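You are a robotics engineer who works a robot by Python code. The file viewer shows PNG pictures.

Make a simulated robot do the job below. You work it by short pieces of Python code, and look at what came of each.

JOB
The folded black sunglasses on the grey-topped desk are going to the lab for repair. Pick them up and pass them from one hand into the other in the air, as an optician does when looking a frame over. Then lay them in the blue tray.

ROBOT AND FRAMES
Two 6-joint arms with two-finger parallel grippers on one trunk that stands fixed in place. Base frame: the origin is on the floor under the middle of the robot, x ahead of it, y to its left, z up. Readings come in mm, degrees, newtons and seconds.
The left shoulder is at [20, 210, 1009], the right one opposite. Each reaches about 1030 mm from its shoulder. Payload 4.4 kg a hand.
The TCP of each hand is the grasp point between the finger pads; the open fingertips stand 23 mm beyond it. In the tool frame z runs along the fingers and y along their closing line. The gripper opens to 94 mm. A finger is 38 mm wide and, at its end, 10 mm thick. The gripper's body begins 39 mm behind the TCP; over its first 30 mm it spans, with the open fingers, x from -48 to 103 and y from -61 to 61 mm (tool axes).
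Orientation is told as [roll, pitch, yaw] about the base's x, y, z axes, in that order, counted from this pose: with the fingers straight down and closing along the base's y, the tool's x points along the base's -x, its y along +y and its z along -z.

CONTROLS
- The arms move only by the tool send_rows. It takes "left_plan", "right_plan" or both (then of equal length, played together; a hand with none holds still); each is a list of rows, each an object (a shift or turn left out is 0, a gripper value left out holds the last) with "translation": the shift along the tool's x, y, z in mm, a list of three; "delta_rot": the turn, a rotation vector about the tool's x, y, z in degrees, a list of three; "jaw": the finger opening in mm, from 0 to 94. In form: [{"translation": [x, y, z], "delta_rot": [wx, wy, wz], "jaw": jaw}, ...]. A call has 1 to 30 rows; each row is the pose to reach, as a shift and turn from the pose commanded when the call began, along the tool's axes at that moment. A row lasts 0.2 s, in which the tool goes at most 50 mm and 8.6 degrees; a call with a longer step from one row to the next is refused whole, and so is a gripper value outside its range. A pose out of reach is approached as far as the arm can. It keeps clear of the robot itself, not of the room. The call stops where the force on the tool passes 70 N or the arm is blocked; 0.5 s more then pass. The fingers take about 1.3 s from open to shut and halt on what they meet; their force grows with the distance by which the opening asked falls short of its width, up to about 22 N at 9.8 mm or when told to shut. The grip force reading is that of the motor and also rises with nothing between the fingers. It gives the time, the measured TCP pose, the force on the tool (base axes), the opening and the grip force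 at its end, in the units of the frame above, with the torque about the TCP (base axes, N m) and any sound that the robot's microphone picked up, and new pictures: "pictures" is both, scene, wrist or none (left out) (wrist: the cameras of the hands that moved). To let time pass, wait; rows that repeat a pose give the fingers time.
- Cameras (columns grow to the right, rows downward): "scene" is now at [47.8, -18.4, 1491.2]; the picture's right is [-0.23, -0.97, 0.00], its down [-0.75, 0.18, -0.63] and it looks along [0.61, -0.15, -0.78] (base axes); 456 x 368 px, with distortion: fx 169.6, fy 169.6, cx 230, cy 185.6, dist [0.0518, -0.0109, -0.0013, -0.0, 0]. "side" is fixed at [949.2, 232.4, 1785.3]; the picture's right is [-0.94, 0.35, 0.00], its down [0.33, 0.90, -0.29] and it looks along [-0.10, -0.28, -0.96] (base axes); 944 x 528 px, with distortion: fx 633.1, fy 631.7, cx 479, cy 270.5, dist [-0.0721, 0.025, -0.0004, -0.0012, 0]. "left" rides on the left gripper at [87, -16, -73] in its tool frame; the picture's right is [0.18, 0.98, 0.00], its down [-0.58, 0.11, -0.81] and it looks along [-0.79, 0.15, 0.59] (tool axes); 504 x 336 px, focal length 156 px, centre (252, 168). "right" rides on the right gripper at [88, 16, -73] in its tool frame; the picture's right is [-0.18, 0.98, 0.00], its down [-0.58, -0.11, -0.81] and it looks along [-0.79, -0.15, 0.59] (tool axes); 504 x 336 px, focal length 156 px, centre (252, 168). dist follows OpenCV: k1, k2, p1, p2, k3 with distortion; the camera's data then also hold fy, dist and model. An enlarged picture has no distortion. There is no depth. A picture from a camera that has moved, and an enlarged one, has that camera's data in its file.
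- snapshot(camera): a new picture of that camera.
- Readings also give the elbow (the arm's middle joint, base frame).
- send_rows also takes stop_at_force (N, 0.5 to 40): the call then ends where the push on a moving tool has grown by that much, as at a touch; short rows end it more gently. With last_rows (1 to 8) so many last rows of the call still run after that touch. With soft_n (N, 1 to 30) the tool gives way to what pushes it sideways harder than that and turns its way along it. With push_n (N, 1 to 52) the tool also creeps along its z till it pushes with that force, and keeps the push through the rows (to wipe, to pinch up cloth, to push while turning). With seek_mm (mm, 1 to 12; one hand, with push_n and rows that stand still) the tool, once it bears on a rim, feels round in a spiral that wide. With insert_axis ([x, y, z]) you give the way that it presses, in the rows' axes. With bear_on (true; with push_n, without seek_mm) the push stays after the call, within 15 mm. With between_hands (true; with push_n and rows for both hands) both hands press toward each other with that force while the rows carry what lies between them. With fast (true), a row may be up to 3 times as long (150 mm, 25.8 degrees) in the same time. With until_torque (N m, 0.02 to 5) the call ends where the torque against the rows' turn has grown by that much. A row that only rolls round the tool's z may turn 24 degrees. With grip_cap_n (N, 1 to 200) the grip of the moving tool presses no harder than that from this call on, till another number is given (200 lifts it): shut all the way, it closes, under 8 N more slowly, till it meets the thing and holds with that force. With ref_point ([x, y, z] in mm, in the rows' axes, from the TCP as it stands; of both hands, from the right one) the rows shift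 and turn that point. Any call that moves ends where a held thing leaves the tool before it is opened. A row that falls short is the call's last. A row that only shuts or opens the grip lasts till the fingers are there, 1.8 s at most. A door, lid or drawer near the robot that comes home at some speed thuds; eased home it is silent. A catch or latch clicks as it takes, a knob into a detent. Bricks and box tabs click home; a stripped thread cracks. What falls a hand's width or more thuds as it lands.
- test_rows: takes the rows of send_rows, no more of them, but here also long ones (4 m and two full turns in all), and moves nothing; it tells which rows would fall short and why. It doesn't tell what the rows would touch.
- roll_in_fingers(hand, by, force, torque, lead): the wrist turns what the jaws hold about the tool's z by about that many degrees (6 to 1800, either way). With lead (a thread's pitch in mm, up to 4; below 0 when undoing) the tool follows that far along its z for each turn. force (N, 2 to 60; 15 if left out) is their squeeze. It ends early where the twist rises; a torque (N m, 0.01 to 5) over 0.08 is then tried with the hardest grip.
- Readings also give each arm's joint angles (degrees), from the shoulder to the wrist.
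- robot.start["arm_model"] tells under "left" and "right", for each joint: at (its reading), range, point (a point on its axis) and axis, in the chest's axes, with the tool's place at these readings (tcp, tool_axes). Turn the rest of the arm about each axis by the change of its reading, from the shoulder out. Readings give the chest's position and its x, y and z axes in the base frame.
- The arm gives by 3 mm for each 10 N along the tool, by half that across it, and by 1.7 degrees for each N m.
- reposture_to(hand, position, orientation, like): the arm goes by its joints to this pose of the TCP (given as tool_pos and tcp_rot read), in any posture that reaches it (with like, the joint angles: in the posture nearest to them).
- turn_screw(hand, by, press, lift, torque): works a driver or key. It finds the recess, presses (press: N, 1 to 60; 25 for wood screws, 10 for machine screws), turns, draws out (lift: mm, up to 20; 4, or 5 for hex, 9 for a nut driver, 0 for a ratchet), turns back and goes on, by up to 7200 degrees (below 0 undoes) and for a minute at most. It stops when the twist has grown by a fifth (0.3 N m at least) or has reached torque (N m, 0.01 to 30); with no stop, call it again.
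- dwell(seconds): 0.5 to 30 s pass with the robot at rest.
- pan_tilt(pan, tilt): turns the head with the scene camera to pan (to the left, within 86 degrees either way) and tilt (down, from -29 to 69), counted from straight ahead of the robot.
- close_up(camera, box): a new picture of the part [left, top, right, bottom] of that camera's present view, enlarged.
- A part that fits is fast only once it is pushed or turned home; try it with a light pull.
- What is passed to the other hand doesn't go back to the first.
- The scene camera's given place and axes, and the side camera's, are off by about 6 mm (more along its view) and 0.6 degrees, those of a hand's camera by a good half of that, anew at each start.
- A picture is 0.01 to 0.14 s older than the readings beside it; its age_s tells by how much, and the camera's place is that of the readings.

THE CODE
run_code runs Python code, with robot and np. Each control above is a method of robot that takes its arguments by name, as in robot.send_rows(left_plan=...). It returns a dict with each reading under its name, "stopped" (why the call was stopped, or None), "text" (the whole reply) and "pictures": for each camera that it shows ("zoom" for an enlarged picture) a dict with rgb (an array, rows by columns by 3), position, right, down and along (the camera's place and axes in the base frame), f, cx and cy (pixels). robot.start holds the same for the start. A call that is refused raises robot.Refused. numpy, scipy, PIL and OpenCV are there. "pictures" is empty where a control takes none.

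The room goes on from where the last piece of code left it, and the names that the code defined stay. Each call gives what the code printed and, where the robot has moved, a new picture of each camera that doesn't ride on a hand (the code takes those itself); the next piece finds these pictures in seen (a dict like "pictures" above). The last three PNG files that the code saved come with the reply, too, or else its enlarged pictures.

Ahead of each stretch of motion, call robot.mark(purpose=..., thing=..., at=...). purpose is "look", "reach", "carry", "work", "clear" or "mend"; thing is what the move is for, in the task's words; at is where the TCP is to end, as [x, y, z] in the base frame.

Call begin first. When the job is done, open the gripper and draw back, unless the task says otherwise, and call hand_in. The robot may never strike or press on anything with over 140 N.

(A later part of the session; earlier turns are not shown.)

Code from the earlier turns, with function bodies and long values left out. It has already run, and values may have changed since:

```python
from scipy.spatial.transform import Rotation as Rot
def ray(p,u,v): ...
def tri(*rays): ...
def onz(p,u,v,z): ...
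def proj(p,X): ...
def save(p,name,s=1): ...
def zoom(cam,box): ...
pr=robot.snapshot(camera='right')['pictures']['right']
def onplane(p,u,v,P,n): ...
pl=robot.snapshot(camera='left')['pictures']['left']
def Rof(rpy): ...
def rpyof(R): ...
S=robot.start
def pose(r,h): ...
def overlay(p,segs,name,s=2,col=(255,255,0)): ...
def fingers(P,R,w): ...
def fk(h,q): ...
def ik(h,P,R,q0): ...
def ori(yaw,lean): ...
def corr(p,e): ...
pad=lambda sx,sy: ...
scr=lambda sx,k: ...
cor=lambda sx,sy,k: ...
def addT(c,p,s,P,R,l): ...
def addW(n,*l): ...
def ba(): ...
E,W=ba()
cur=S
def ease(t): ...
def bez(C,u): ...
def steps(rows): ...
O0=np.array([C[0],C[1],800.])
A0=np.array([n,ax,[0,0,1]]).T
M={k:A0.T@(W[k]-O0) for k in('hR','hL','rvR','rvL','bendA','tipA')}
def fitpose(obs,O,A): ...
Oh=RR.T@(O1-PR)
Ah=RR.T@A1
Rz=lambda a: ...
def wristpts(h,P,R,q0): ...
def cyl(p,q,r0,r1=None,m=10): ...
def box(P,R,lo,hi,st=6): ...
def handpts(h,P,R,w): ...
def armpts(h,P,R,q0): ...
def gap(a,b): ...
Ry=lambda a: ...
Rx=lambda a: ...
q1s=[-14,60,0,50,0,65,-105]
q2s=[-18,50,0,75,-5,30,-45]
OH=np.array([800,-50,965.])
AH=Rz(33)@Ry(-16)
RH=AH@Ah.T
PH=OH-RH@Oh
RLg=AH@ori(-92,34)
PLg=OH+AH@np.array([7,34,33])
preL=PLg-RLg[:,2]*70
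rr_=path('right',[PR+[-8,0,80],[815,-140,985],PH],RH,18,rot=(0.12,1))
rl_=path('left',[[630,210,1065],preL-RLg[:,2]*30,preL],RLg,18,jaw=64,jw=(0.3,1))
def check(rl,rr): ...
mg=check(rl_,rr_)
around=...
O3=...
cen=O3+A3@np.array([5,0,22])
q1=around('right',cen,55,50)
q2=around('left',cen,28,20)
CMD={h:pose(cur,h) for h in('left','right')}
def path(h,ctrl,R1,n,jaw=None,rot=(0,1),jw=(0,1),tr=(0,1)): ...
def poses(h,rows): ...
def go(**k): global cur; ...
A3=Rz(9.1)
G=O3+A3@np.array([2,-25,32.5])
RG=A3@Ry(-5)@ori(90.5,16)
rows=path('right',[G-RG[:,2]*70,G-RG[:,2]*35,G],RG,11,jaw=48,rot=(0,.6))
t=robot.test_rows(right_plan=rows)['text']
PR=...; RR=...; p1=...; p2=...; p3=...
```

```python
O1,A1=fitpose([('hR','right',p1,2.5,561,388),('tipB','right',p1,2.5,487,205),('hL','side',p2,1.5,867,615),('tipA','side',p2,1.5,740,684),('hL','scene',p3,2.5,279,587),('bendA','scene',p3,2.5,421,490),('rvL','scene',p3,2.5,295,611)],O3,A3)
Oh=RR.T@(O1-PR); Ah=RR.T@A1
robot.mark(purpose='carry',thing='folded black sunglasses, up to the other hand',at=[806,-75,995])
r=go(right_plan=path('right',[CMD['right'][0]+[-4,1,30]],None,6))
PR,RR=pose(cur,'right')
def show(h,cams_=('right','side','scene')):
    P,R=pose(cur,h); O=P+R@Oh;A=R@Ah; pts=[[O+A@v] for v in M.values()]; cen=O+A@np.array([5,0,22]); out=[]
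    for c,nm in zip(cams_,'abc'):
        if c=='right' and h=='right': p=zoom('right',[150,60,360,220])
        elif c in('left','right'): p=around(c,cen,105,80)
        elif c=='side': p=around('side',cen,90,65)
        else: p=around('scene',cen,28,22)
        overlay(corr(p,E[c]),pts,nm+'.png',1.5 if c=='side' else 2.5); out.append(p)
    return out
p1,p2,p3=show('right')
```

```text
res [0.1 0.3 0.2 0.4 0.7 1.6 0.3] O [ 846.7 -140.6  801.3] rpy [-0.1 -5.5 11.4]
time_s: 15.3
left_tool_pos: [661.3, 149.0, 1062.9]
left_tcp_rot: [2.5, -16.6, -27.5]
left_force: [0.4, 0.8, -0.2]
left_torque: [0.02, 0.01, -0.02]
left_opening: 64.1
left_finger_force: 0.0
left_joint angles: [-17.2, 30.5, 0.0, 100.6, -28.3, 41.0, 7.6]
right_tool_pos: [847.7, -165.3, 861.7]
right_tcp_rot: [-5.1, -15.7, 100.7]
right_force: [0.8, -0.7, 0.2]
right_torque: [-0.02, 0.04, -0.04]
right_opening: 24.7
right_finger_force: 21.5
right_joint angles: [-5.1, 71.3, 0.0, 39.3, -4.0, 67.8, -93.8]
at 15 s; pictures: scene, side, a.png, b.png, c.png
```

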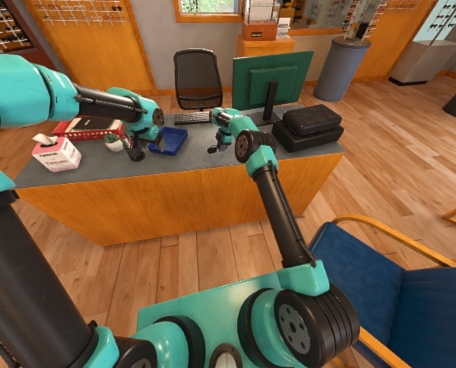

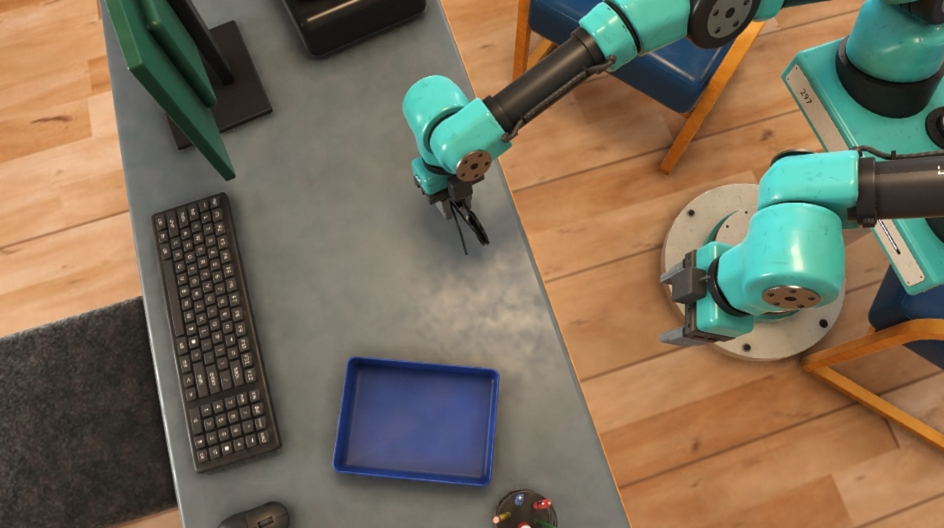

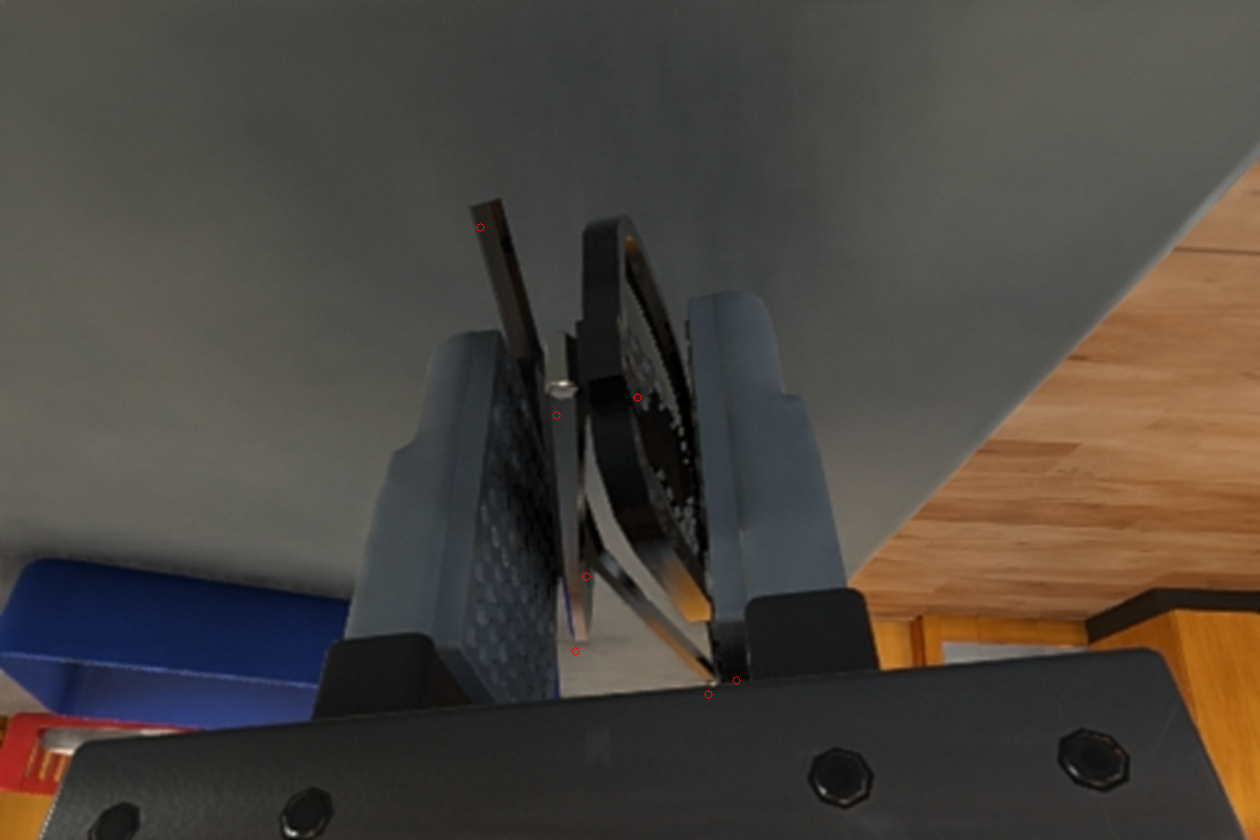

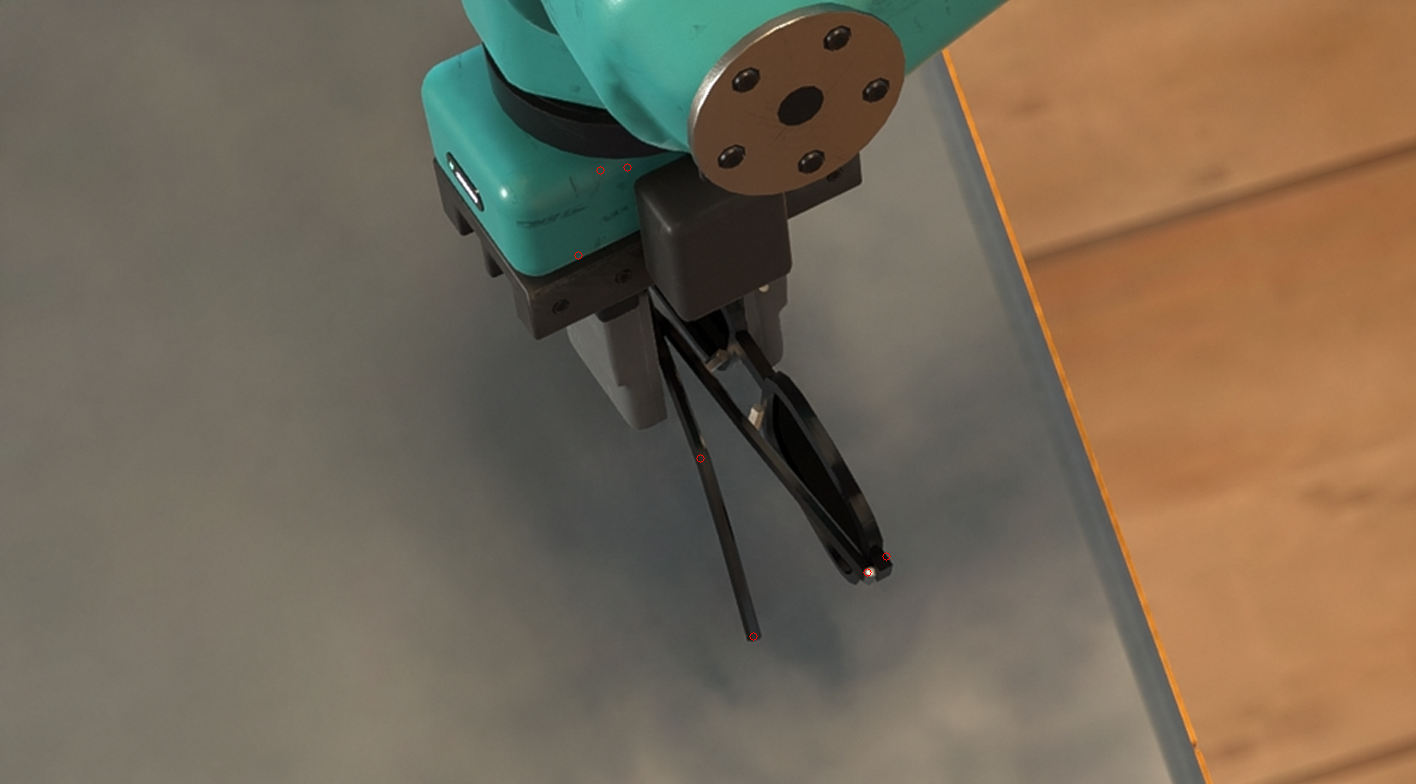

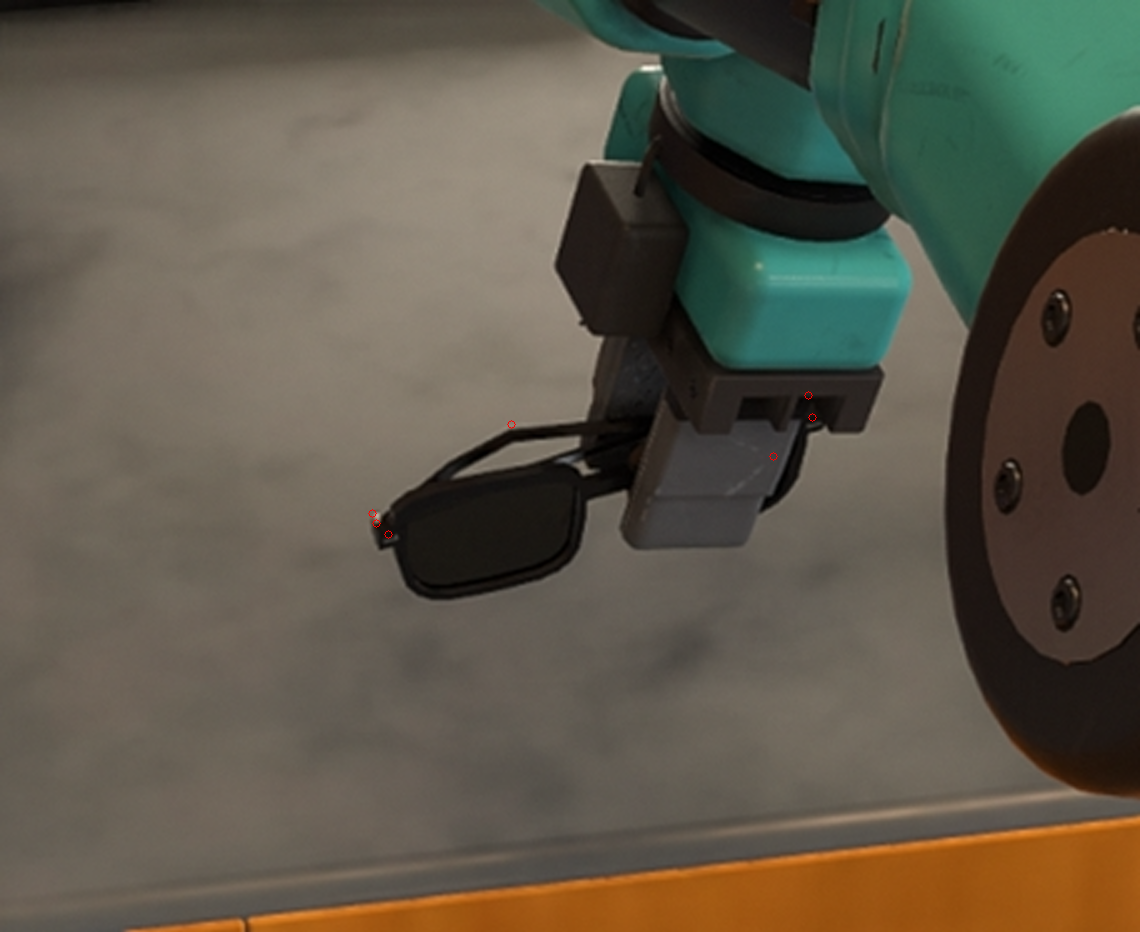

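```python
sn=robot.snapshot(camera='right'); print(sn.keys())
MT={}
for h,p in(('right',pr),('left',pl)):
    P,R=pose(S,h); MT[h]=(R.T@(p['position']-P),R.T@np.array([p['right'],p['down'],p['along']]).T)
def now(h,p=None):
    p=p or robot.snapshot(camera=h)['pictures'][h]
    R=Rot.from_matrix(np.array([p['right'],p['down'],p['along']]).T@MT[h][1].T).as_matrix(); return p['position']-R@MT[h][0],R
PR,RR=now('right',p1); print(PR,rpyof(RR),now('right')[0],CMD['right'][0],rpyof(CMD['right'][1]))
O1,A1=fitpose([('hR','right',p1,2.5,561,388),('tipB','right',p1,2.5,487,205),('hL','side',p2,1.5,869,572),('tipA','side',p2,1.5,753,636),('hL','scene',p3,2.5,377,517),('rvL','scene',p3,2.5,393,540)],O1+[-4,1,30],A1)
PR,RR=now('right');Oh=RR.T@(O1-PR); Ah=RR.T@A1; print('TCP in glasses frame',-Ah.T@Oh,rpyof(Ah.T))
for psi,tau in((33,16),(36,16),(36,19),(40,19)):
  for lean in (36,40):
    OH=np.array([812,-50,940.]);AH=Rz(psi)@Ry(-tau); RH=AH@Ah.T; PH=OH-RH@Oh
    RLg=AH@ori(-93,lean); PLg=OH+AH@np.array([9,41,28])
    q1,e1,a1=armpts('right',PH,RH,q1s); q2,e2,a2=armpts('left',PLg,RLg,q2s)
    print(psi,tau,lean,q1.round(),e1,q2.round(),e2,'arm gap',round(gap(a1,a2)),'hand gap',round(gap(handpts('right',PH,RH,25),handpts('left',PLg,RLg,34))))
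print({k:RLg.T@(OH+AH@v-PLg) for k,v in M.items()})
```

```text
dict_keys(['stopped', 'text', 'taken', 'pictures'])
[ 848.9 -166.6  860.9] [ -4.9 -15.7 100.7] [ 848.9 -166.6  860.9] [ 849.6 -164.4  862.4] [ -5.2 -15.9 101. ]
res [0.2 0.2 0.5 0.2 0.4 0.3] O [ 843.4 -139.5  831.3] rpy [ 0.1 -5.5 11.3]
TCP in glasses frame [  3.  -27.6  29.5] [  0.8 -15.5  87.9]
33 16 36 [ -13.   62.    0.   48.    1.   65. -111.] 0.0 [-20.  52.   0.  81. -15.  18. -37.] 0.0 arm gap 34 hand gap 17
33 16 40 [ -13.   62.    0.   48.    1.   65. -111.] 0.0 [-20.  52.   0.  80.  -4.  16. -48.] 0.0 arm gap 38 hand gap 17
36 16 36 [ -13.   63.    0.   46.    1.   68. -114.] 0.0 [-21.  52.   0.  84. -24.  16. -25.] 0.0 arm gap 42 hand gap 17
36 16 40 [ -13.   63.    0.   46.    1.   68. -114.] 0.0 [-20.  52.   0.  84. -15.  13. -35.] 0.0 arm gap 44 hand gap 17
36 19 36 [ -12.   61.    0.   50.    3.   63. -116.] 0.0 [-20.  51.   0.  89. -43.  12.  -9.] 0.0 arm gap 64 hand gap 17
36 19 40 [ -12.   61.    0.   50.    3.   63. -116.] 0.0 [-20.  51.   0.  90. -40.   7. -12.] 0.0 arm gap 72 hand gap 17
40 19 36 [ -12.   62.    0.   47.    3.   66. -120.] 0.0 [-19.  51.   0.  92. -66.  11.  16.] 0.0 arm gap 57 hand gap 17
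40 19 40 [ -12.   62.    0.   47.    3.   66. -120.] 0.0 [-15.  50.   0.  95. -97.   4.  45.] 0.0 arm gap 63 hand gap 17
{'hR': array([-85.7,  -3.3,  66.5]), 'hL': array([ 16.7, -10.4, -19.9]), 'rvR': array([-83.3, -10.9,  66.7]), 'rvL': array([ 16.4, -17.4, -16.7]), 'bendA': array([-19.6,  12.6,  12.1]), 'tipA': array([30.9, 16.8,  9.1]), 'tipB': array([-61.4,   5.8,  85.5])}
at 15 s; pictures: none, as the robot has not moved
```

```python
OH=np.array([812,-50,945.]);AH=Rz(34)@Ry(-16); RH=AH@Ah.T; PH=OH-RH@Oh
RLg=AH@ori(-93,36); PLg=OH+AH@np.array([9,41,28]); preL=PLg-RLg[:,2]*68
rr_=path('right',[CMD['right'][0]+[-6,5,55],[825,-120,965],PH],RH,13)
rl_=path('left',[preL-RLg[:,2]*40,preL],RLg,13)
mg=check(rl_,rr_); t=robot.test_rows(left_plan=rl_+path('left',[PLg],RLg,1),right_plan=rr_+rr_[-1:])['text']; print(t,steps(rl_),steps(rr_))
if mg>35 and t.startswith('every row'):
    robot.mark(purpose='carry',thing='folded black sunglasses, up to the other hand',at=PH.round(1).tolist())
    r=go(left_plan=rl_,right_plan=rr_)
    p1,p2,p3=show('right',('left','side','scene')); p4=zoom('right',[150,60,360,220])
```

```text
gaps [224, 213, 197, 177, 155, 133, 112, 94, 79, 68, 60, 56, 54] elbow [39, 40, 40, 42, 43, 44, 46, 47, 47, 47, 47, 47, 47] left wrist [41, 40, 39, 37, 35, 32, 29, 27, 24, 22, 21, 20, 19]
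every row is in reach (np.float64(23.279287681432514), np.float64(4.819524354454384)) (np.float64(18.06027028868221), np.float64(2.837958080376059))
time_s: 18.1
left_tool_pos: [754.6, 9.5, 1028.4]
left_tcp_rot: [19.2, -33.7, -69.9]
left_force: [-0.2, 0.3, 0.6]
left_torque: [0.01, -0.02, -0.04]
left_opening: 64.1
left_finger_force: 0.0
left_joint angles: [-21.2, 44.0, 0.0, 88.3, -17.1, 19.1, -33.3]
right_tool_pos: [820.6, -77.1, 973.9]
right_tcp_rot: [-15.6, -15.6, 126.1]
right_force: [-0.3, 0.2, -0.4]
right_torque: [-0.03, 0.03, 0.01]
right_opening: 24.7
right_finger_force: 22.0
right_joint angles: [-12.9, 61.8, 0.0, 47.8, 0.8, 66.4, -112.0]
at 18 s; pictures: scene, side, a.png, b.png, c.png
```

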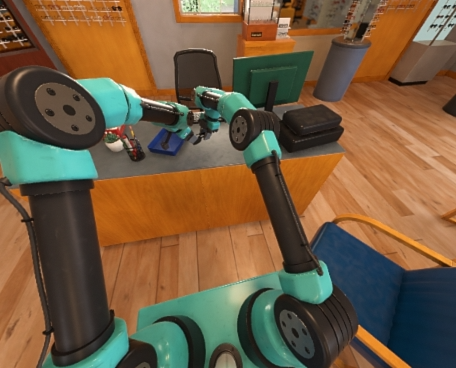

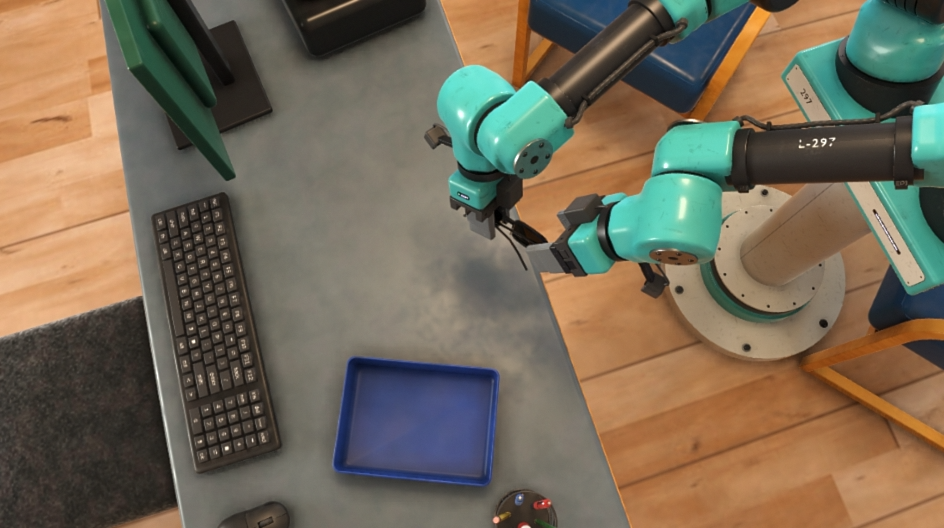

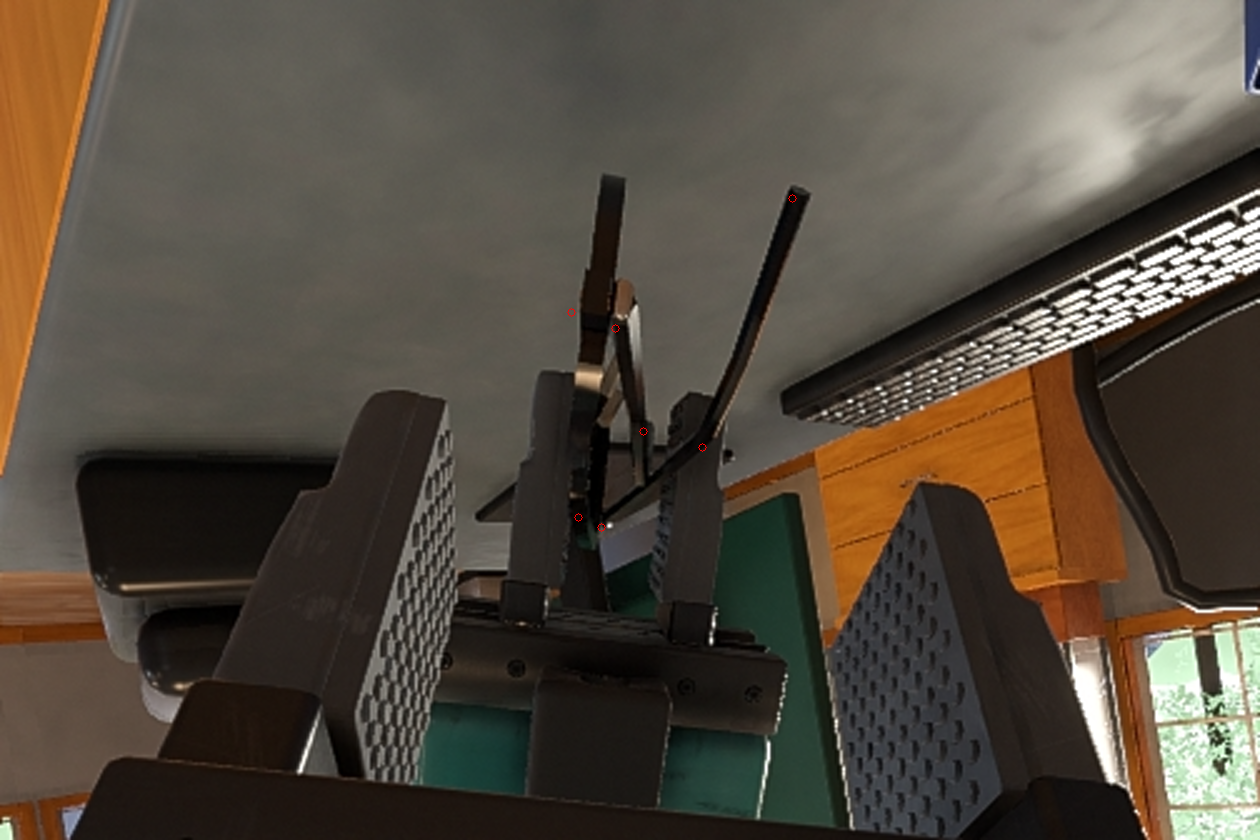

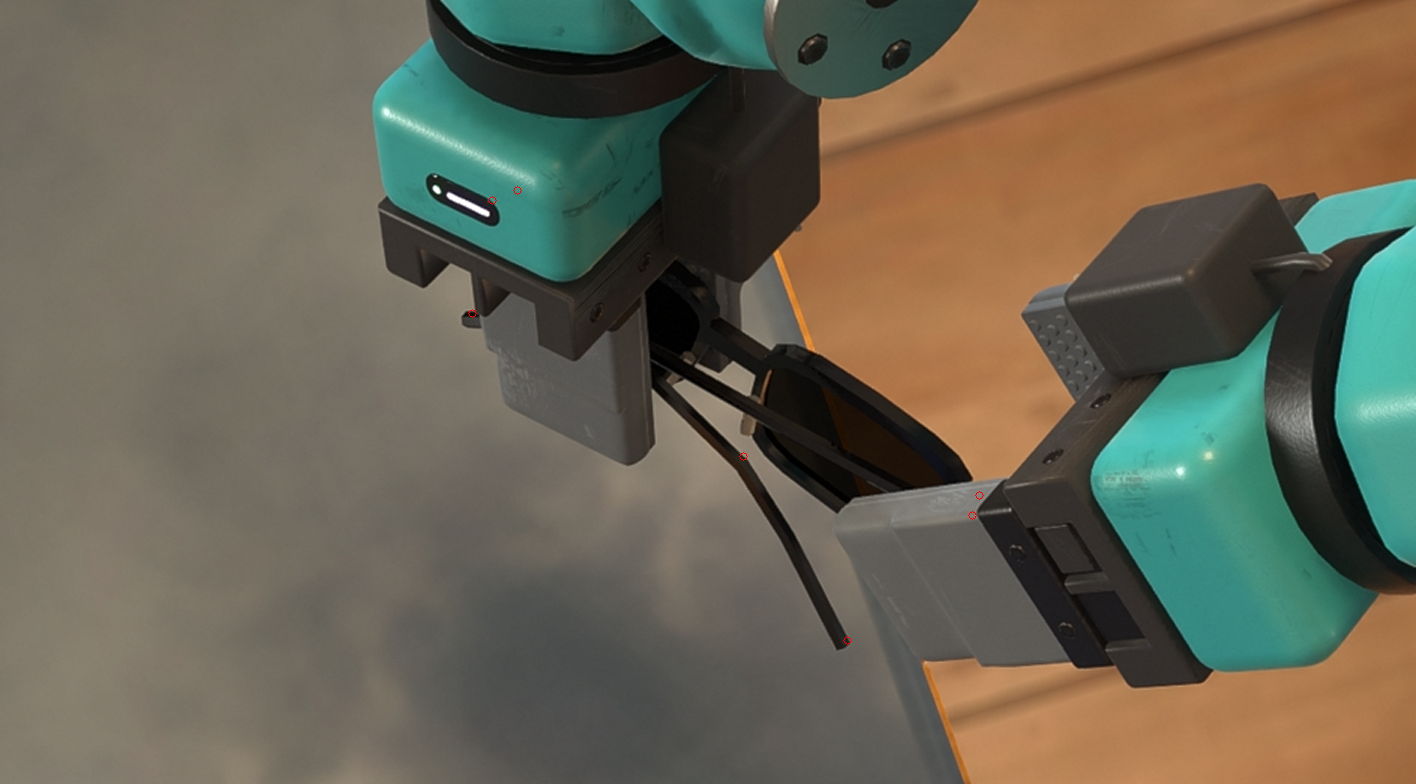

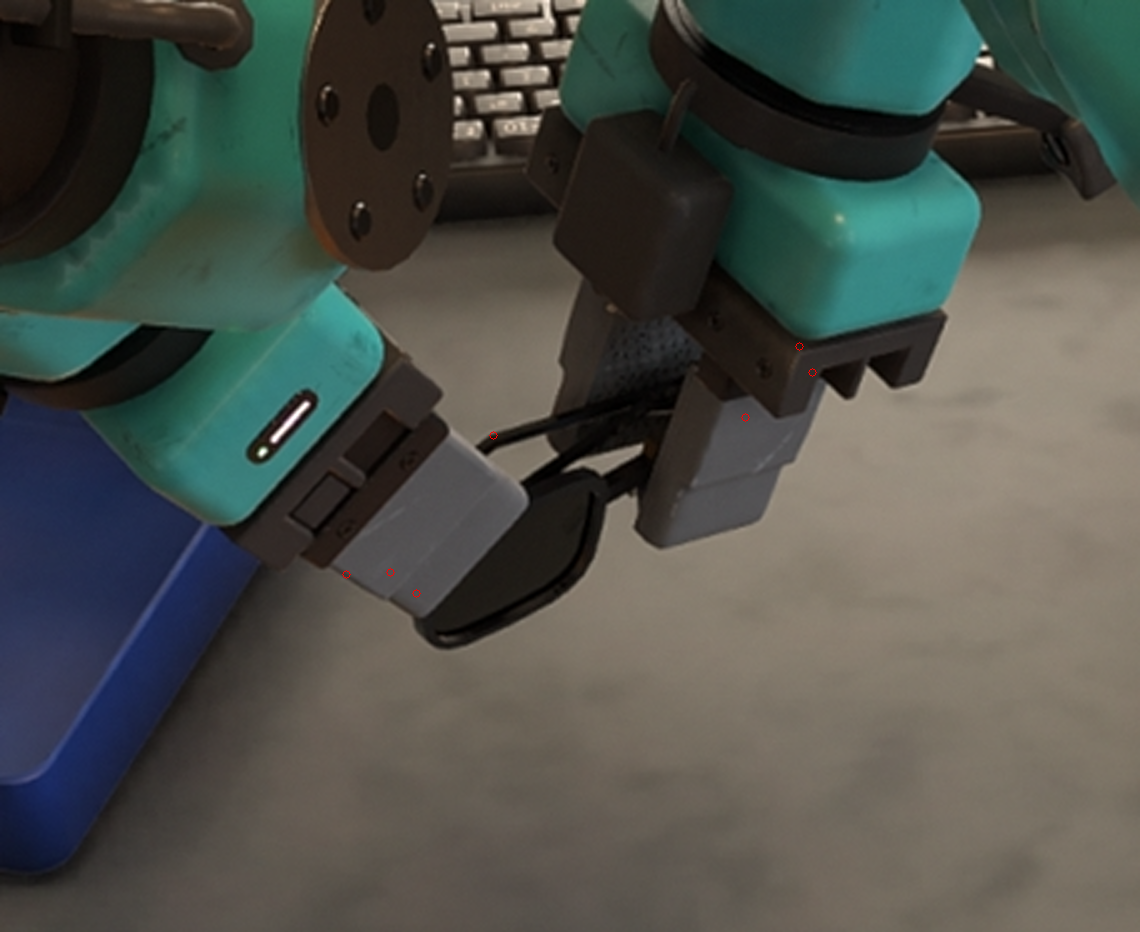

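```python
PR,RR=now('right');PL,RL=now('left'); print(PL-CMD['left'][0],PR-CMD['right'][0])
O2,A2=fitpose([('hR','right',p4,2.5,561,388),('tipB','right',p4,2.5,487,205),('hL','left',p1,2.5,621,321),('hR','left',p1,2.5,608,525),('tipA','left',p1,2.5,799,191),('tipA','side',p2,1.5,842,644),('tipB','side',p2,1.5,467,318)],PR+RR@Oh,RR@Ah)
RLg=A2@ori(-93.5,36); PLg=O2+A2@np.array([9.3,41,28.5])
print(PLg,CMD['left'][1].T@(PLg-CMD['left'][0]))
robot.mark(purpose='reach',thing='folded black sunglasses in the right hand',at=PLg.round(1).tolist())
r=go(left_plan=path('left',[PLg-RLg[:,2]*25,PLg],RLg,8,jaw=54))
PL,RL=now('left'); print('err in tool',RL.T@(PLg-PL)); print({k:RL.T@(O2+A2@v-PL) for k,v in M.items()})
p1,p2,p3=show('right',('left','side','scene'))
p1=zoom('left',[145,60,355,220]); overlay(corr(p1,E['left']),fingers(PL,RL,cur['left_opening'])[:2]+[[O2+A2@v] for v in M.values()],'a.png',2.5)
```

```text
[-1.3  0.5  0.8] [ 0.7 -0.5  0.1]
res [0.8 0.6 0.  0.9 0.3 0.3 0.9] O [811.5 -50.9 944.1] rpy [ -0.5 -15.9  34.6]
[789.2 -16.2 973.8] [-0.  -1.1 68.4]
time_s: 20.1
left_tool_pos: [788.4, -17.1, 973.2]
left_tcp_rot: [19.1, -33.7, -69.9]
left_force: [0.0, 0.3, -1.5]
left_torque: [0.02, 0.01, 0.02]
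left_opening: 54.1
left_finger_force: 0.1
left_joint angles: [-20.7, 52.0, 0.0, 82.2, -18.0, 17.4, -32.7]
right_tool_pos: [820.7, -77.6, 973.7]
right_tcp_rot: [-15.6, -15.6, 126.1]
right_force: [-0.2, 0.1, -0.7]
right_torque: [0.01, -0.02, 0.01]
right_opening: 24.7
right_finger_force: 22.0
right_joint angles: [-12.9, 61.8, 0.0, 47.8, 0.8, 66.4, -112.0]
err in tool [-0.9  0.8 -0.4]
{'hR': array([-91.1,  -2. ,  59.8]), 'hL': array([ 17.4, -10. , -18.5]), 'rvR': array([-88.8,  -9.5,  60.3]), 'rvL': array([ 16.8, -17. , -15.3]), 'bendA': array([-21.1,  13.3,  10.5]), 'tipA': array([29.6, 17.3, 11.3]), 'tipB': array([-68.3,   7.2,  80.5])}
at 20 s; pictures: scene, side, b.png, c.png, a.png
```

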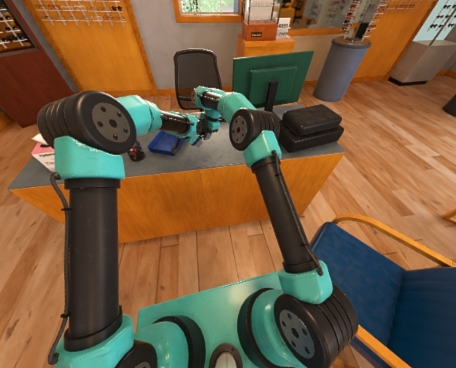

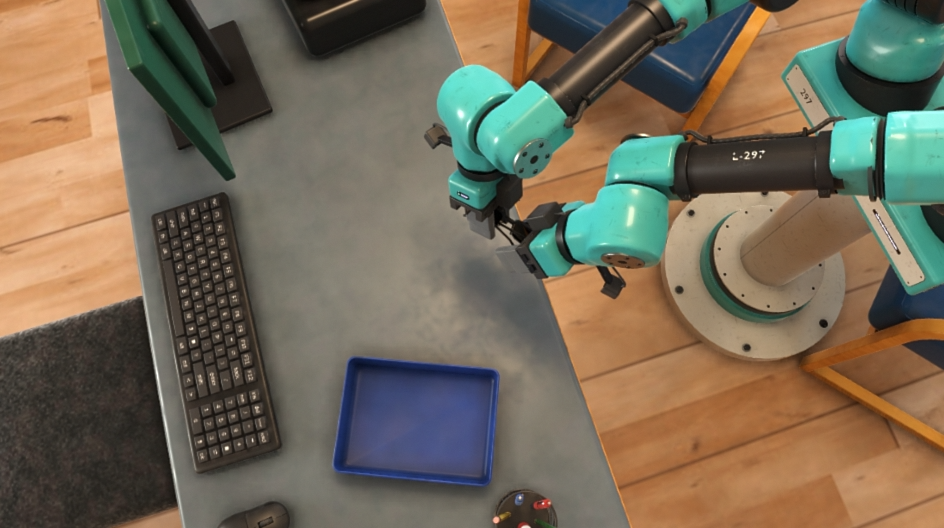

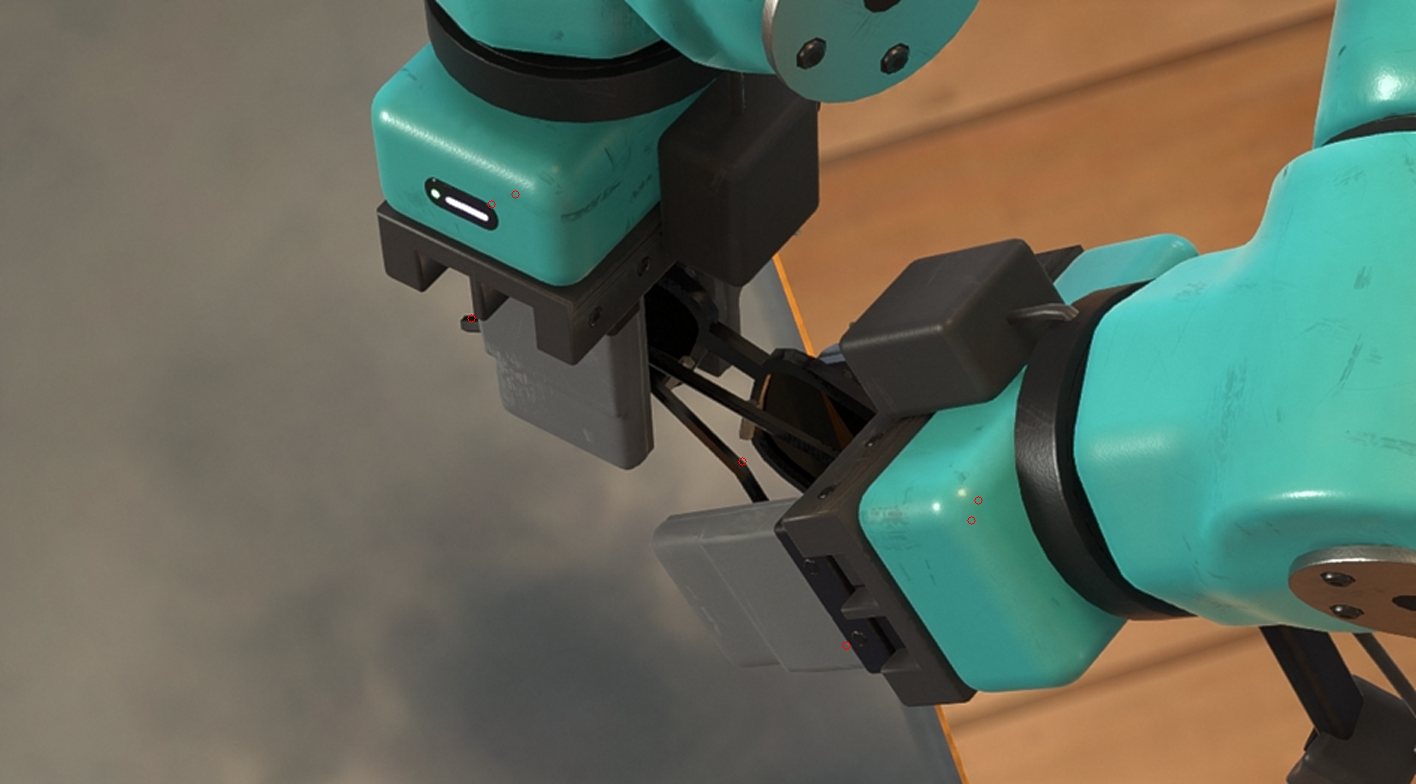

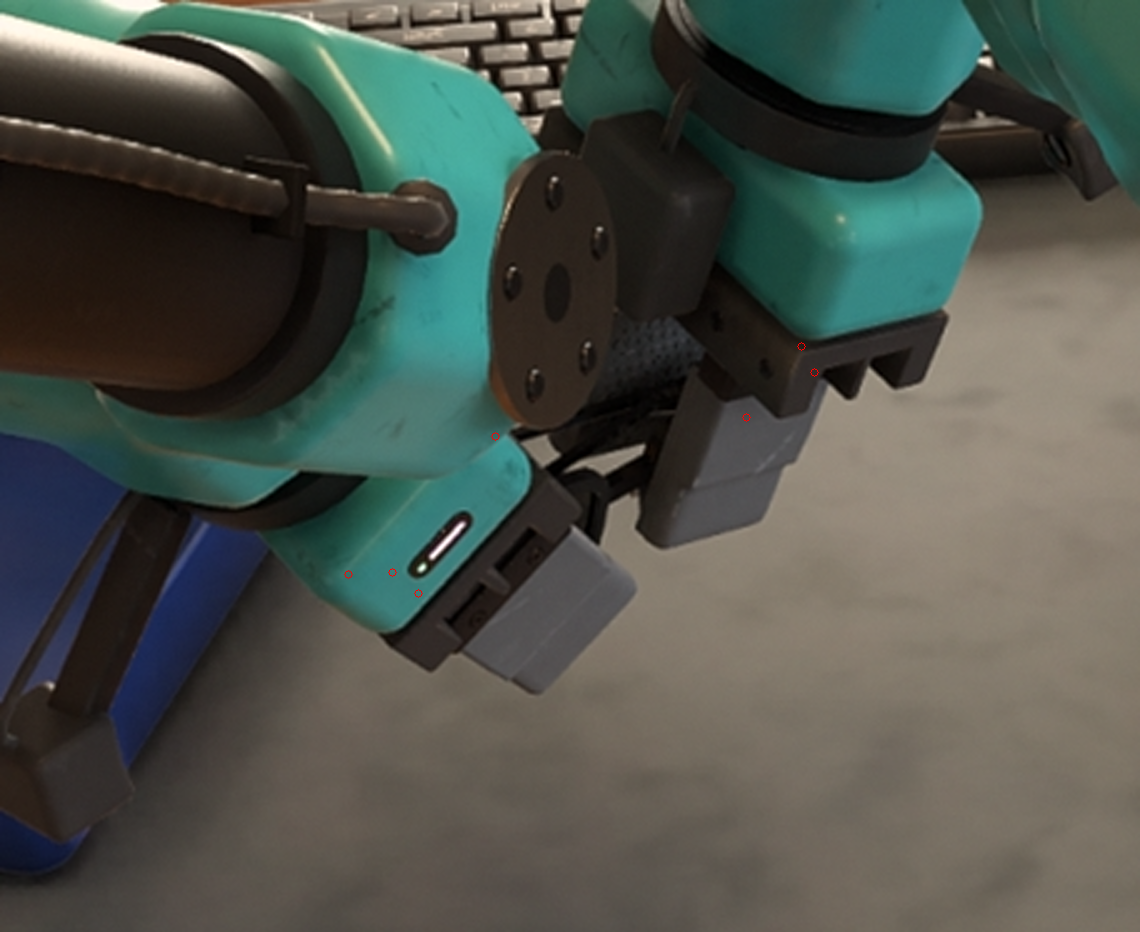

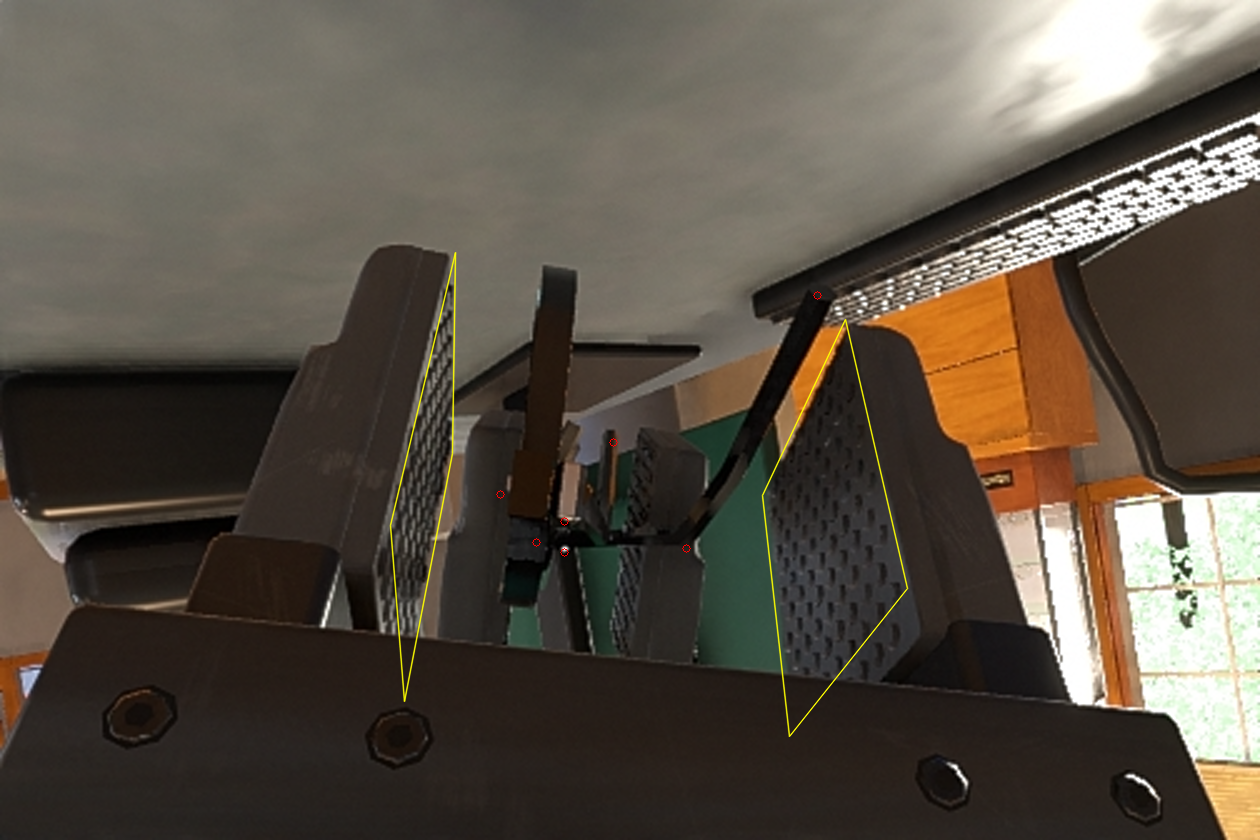

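```python
r=go(left_plan=[{'translation':[0,0.8*min(1,k/2),0],'jaw':0} for k in range(1,5)],grip_cap_n=20)
p1=zoom('left',[145,60,355,220]); save(p1,'a.png',2.5)
p4=zoom('right',[150,60,360,220]); save(p4,'b.png',2.5)
```

```text
time_s: 21.4
left_tool_pos: [788.8, -15.8, 974.6]
left_tcp_rot: [19.7, -33.9, -70.5]
left_force: [-2.0, -0.6, 0.0]
left_mean force: [-2.75, -0.23, -0.05]
left_torque: [0.02, -0.08, 0.15]
left_opening: 36.0
left_finger_force: 21.9
left_joint angles: [-20.6, 51.9, 0.0, 82.3, -17.9, 16.9, -33.4]
right_tool_pos: [822.4, -76.9, 973.0]
right_tcp_rot: [-15.5, -15.7, 125.5]
right_force: [2.6, -0.3, 0.1]
right_mean force: [2.3, 0.22, -0.87]
right_torque: [-0.1, 0.11, -0.26]
right_opening: 24.6
right_finger_force: 21.9
right_joint angles: [-12.9, 62.0, 0.0, 47.5, 0.7, 66.6, -111.4]
at 21 s; pictures: scene, side, a.png, b.png
```

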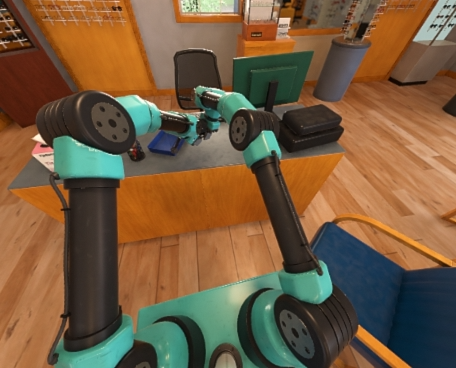

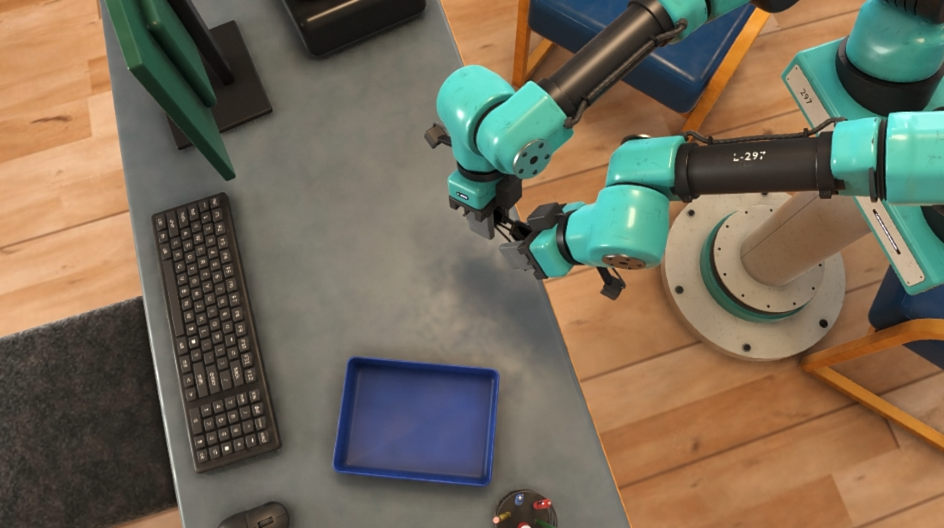

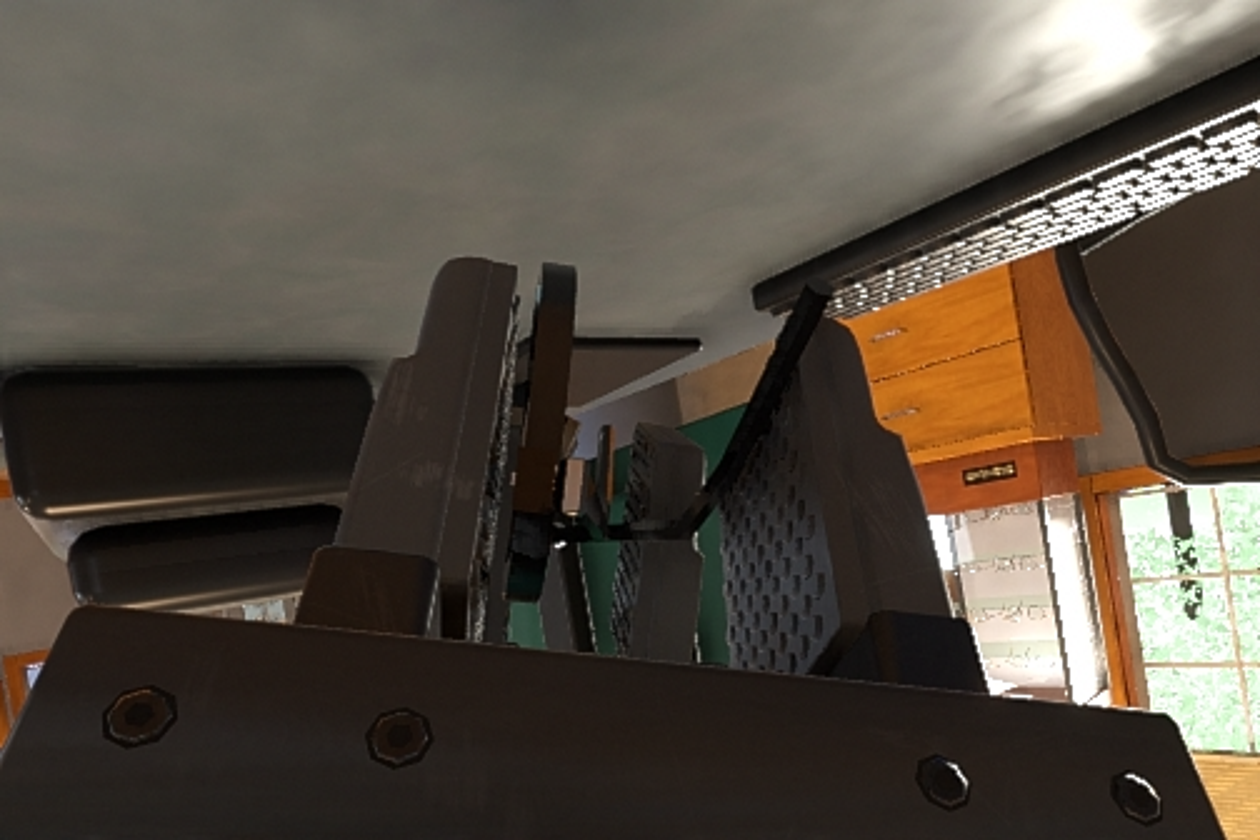

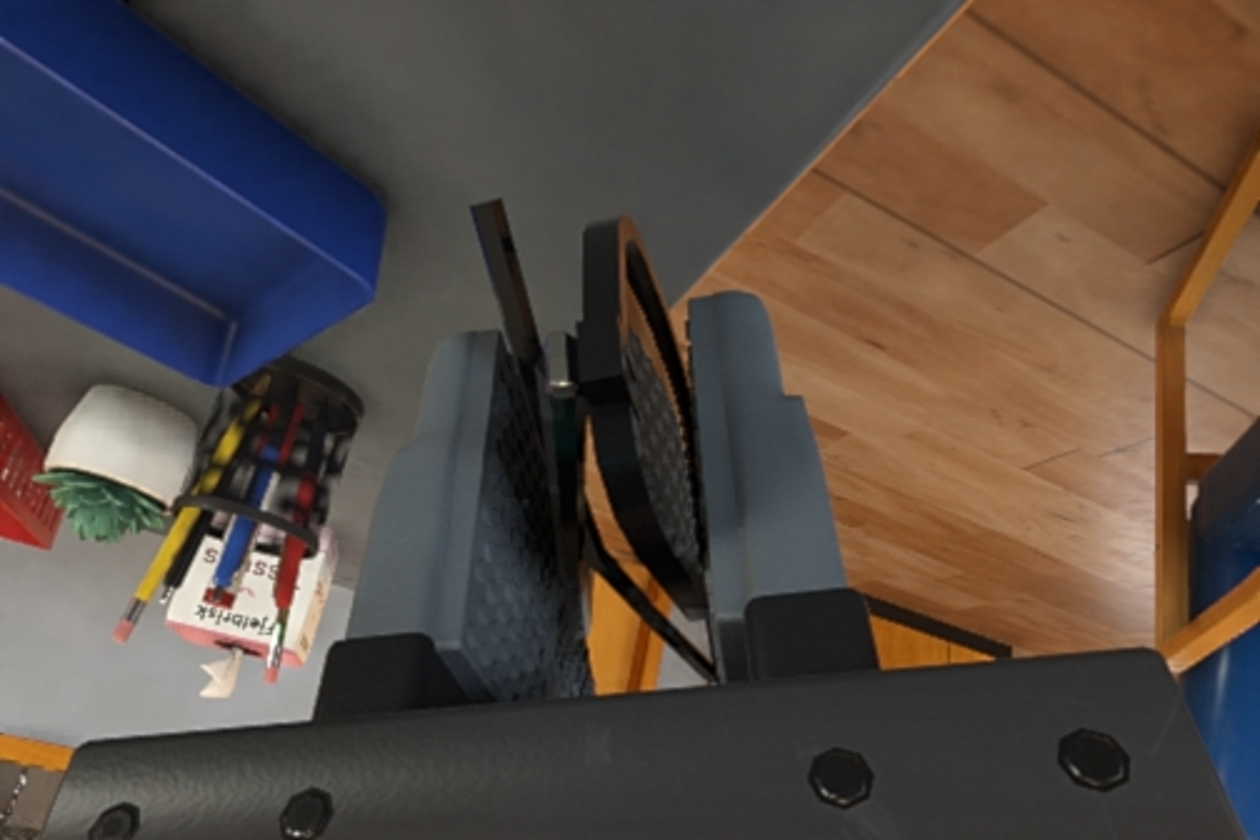

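```python
Pc,Rc=CMD['right']; away=np.array([785,-185,1065.])
robot.mark(purpose='clear',thing='folded black sunglasses, now in the left hand',at=away.tolist())
rows=[{'translation':[0,0,0],'delta_rot':[0,0,0],'jaw':52}]*3+path('right',[Pc-Rc[:,2]*55,Pc-Rc[:,2]*90,away],None,9,jaw=52)
mg=check([{}]*len(rows),rows); t=robot.test_rows(right_plan=rows)['text']; print(t)
if mg>30 and t.startswith('every row'):
    r=go(right_plan=rows)
    PL,RL=now('left')
    Oh=RLg.T@(O2-PLg); Ah=RLg.T@A2
    p4,p2,p3=show('left',('right','side','scene'))
    p1=zoom('left',[145,60,355,220]); overlay(corr(p1,E['left']),[[PL+RL@(Oh+Ah@v)] for v in M.values()],'a.png',2.5)
```

```text
gaps [36, 36, 36, 39, 48, 62, 78, 95, 109, 122, 134, 139] elbow [47, 47, 47, 47, 47, 46, 46, 47, 49, 52, 54, 55] left wrist [18, 18, 18, 18, 18, 18, 18, 18, 18, 18, 18, 18]
every row is in reach
time_s: 24.7
left_tool_pos: [789.0, -16.0, 974.4]
left_tcp_rot: [19.5, -33.9, -70.4]
left_force: [-0.2, 0.1, -0.4]
left_torque: [0.0, 0.01, -0.01]
left_opening: 35.8
left_finger_force: 22.0
left_joint angles: [-20.6, 52.0, 0.0, 81.9, -16.8, 17.3, -34.4]
right_tool_pos: [782.8, -184.7, 1064.2]
right_tcp_rot: [-15.8, -15.3, 126.6]
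right_force: [0.2, 0.4, 0.1]
right_torque: [0.0, 0.03, 0.01]
right_opening: 51.8
right_finger_force: 0.1
right_joint angles: [-8.3, 49.1, 0.0, 55.4, 0.9, 71.4, -117.1]
at 25 s; pictures: scene, side, b.png, c.png, a.png
```

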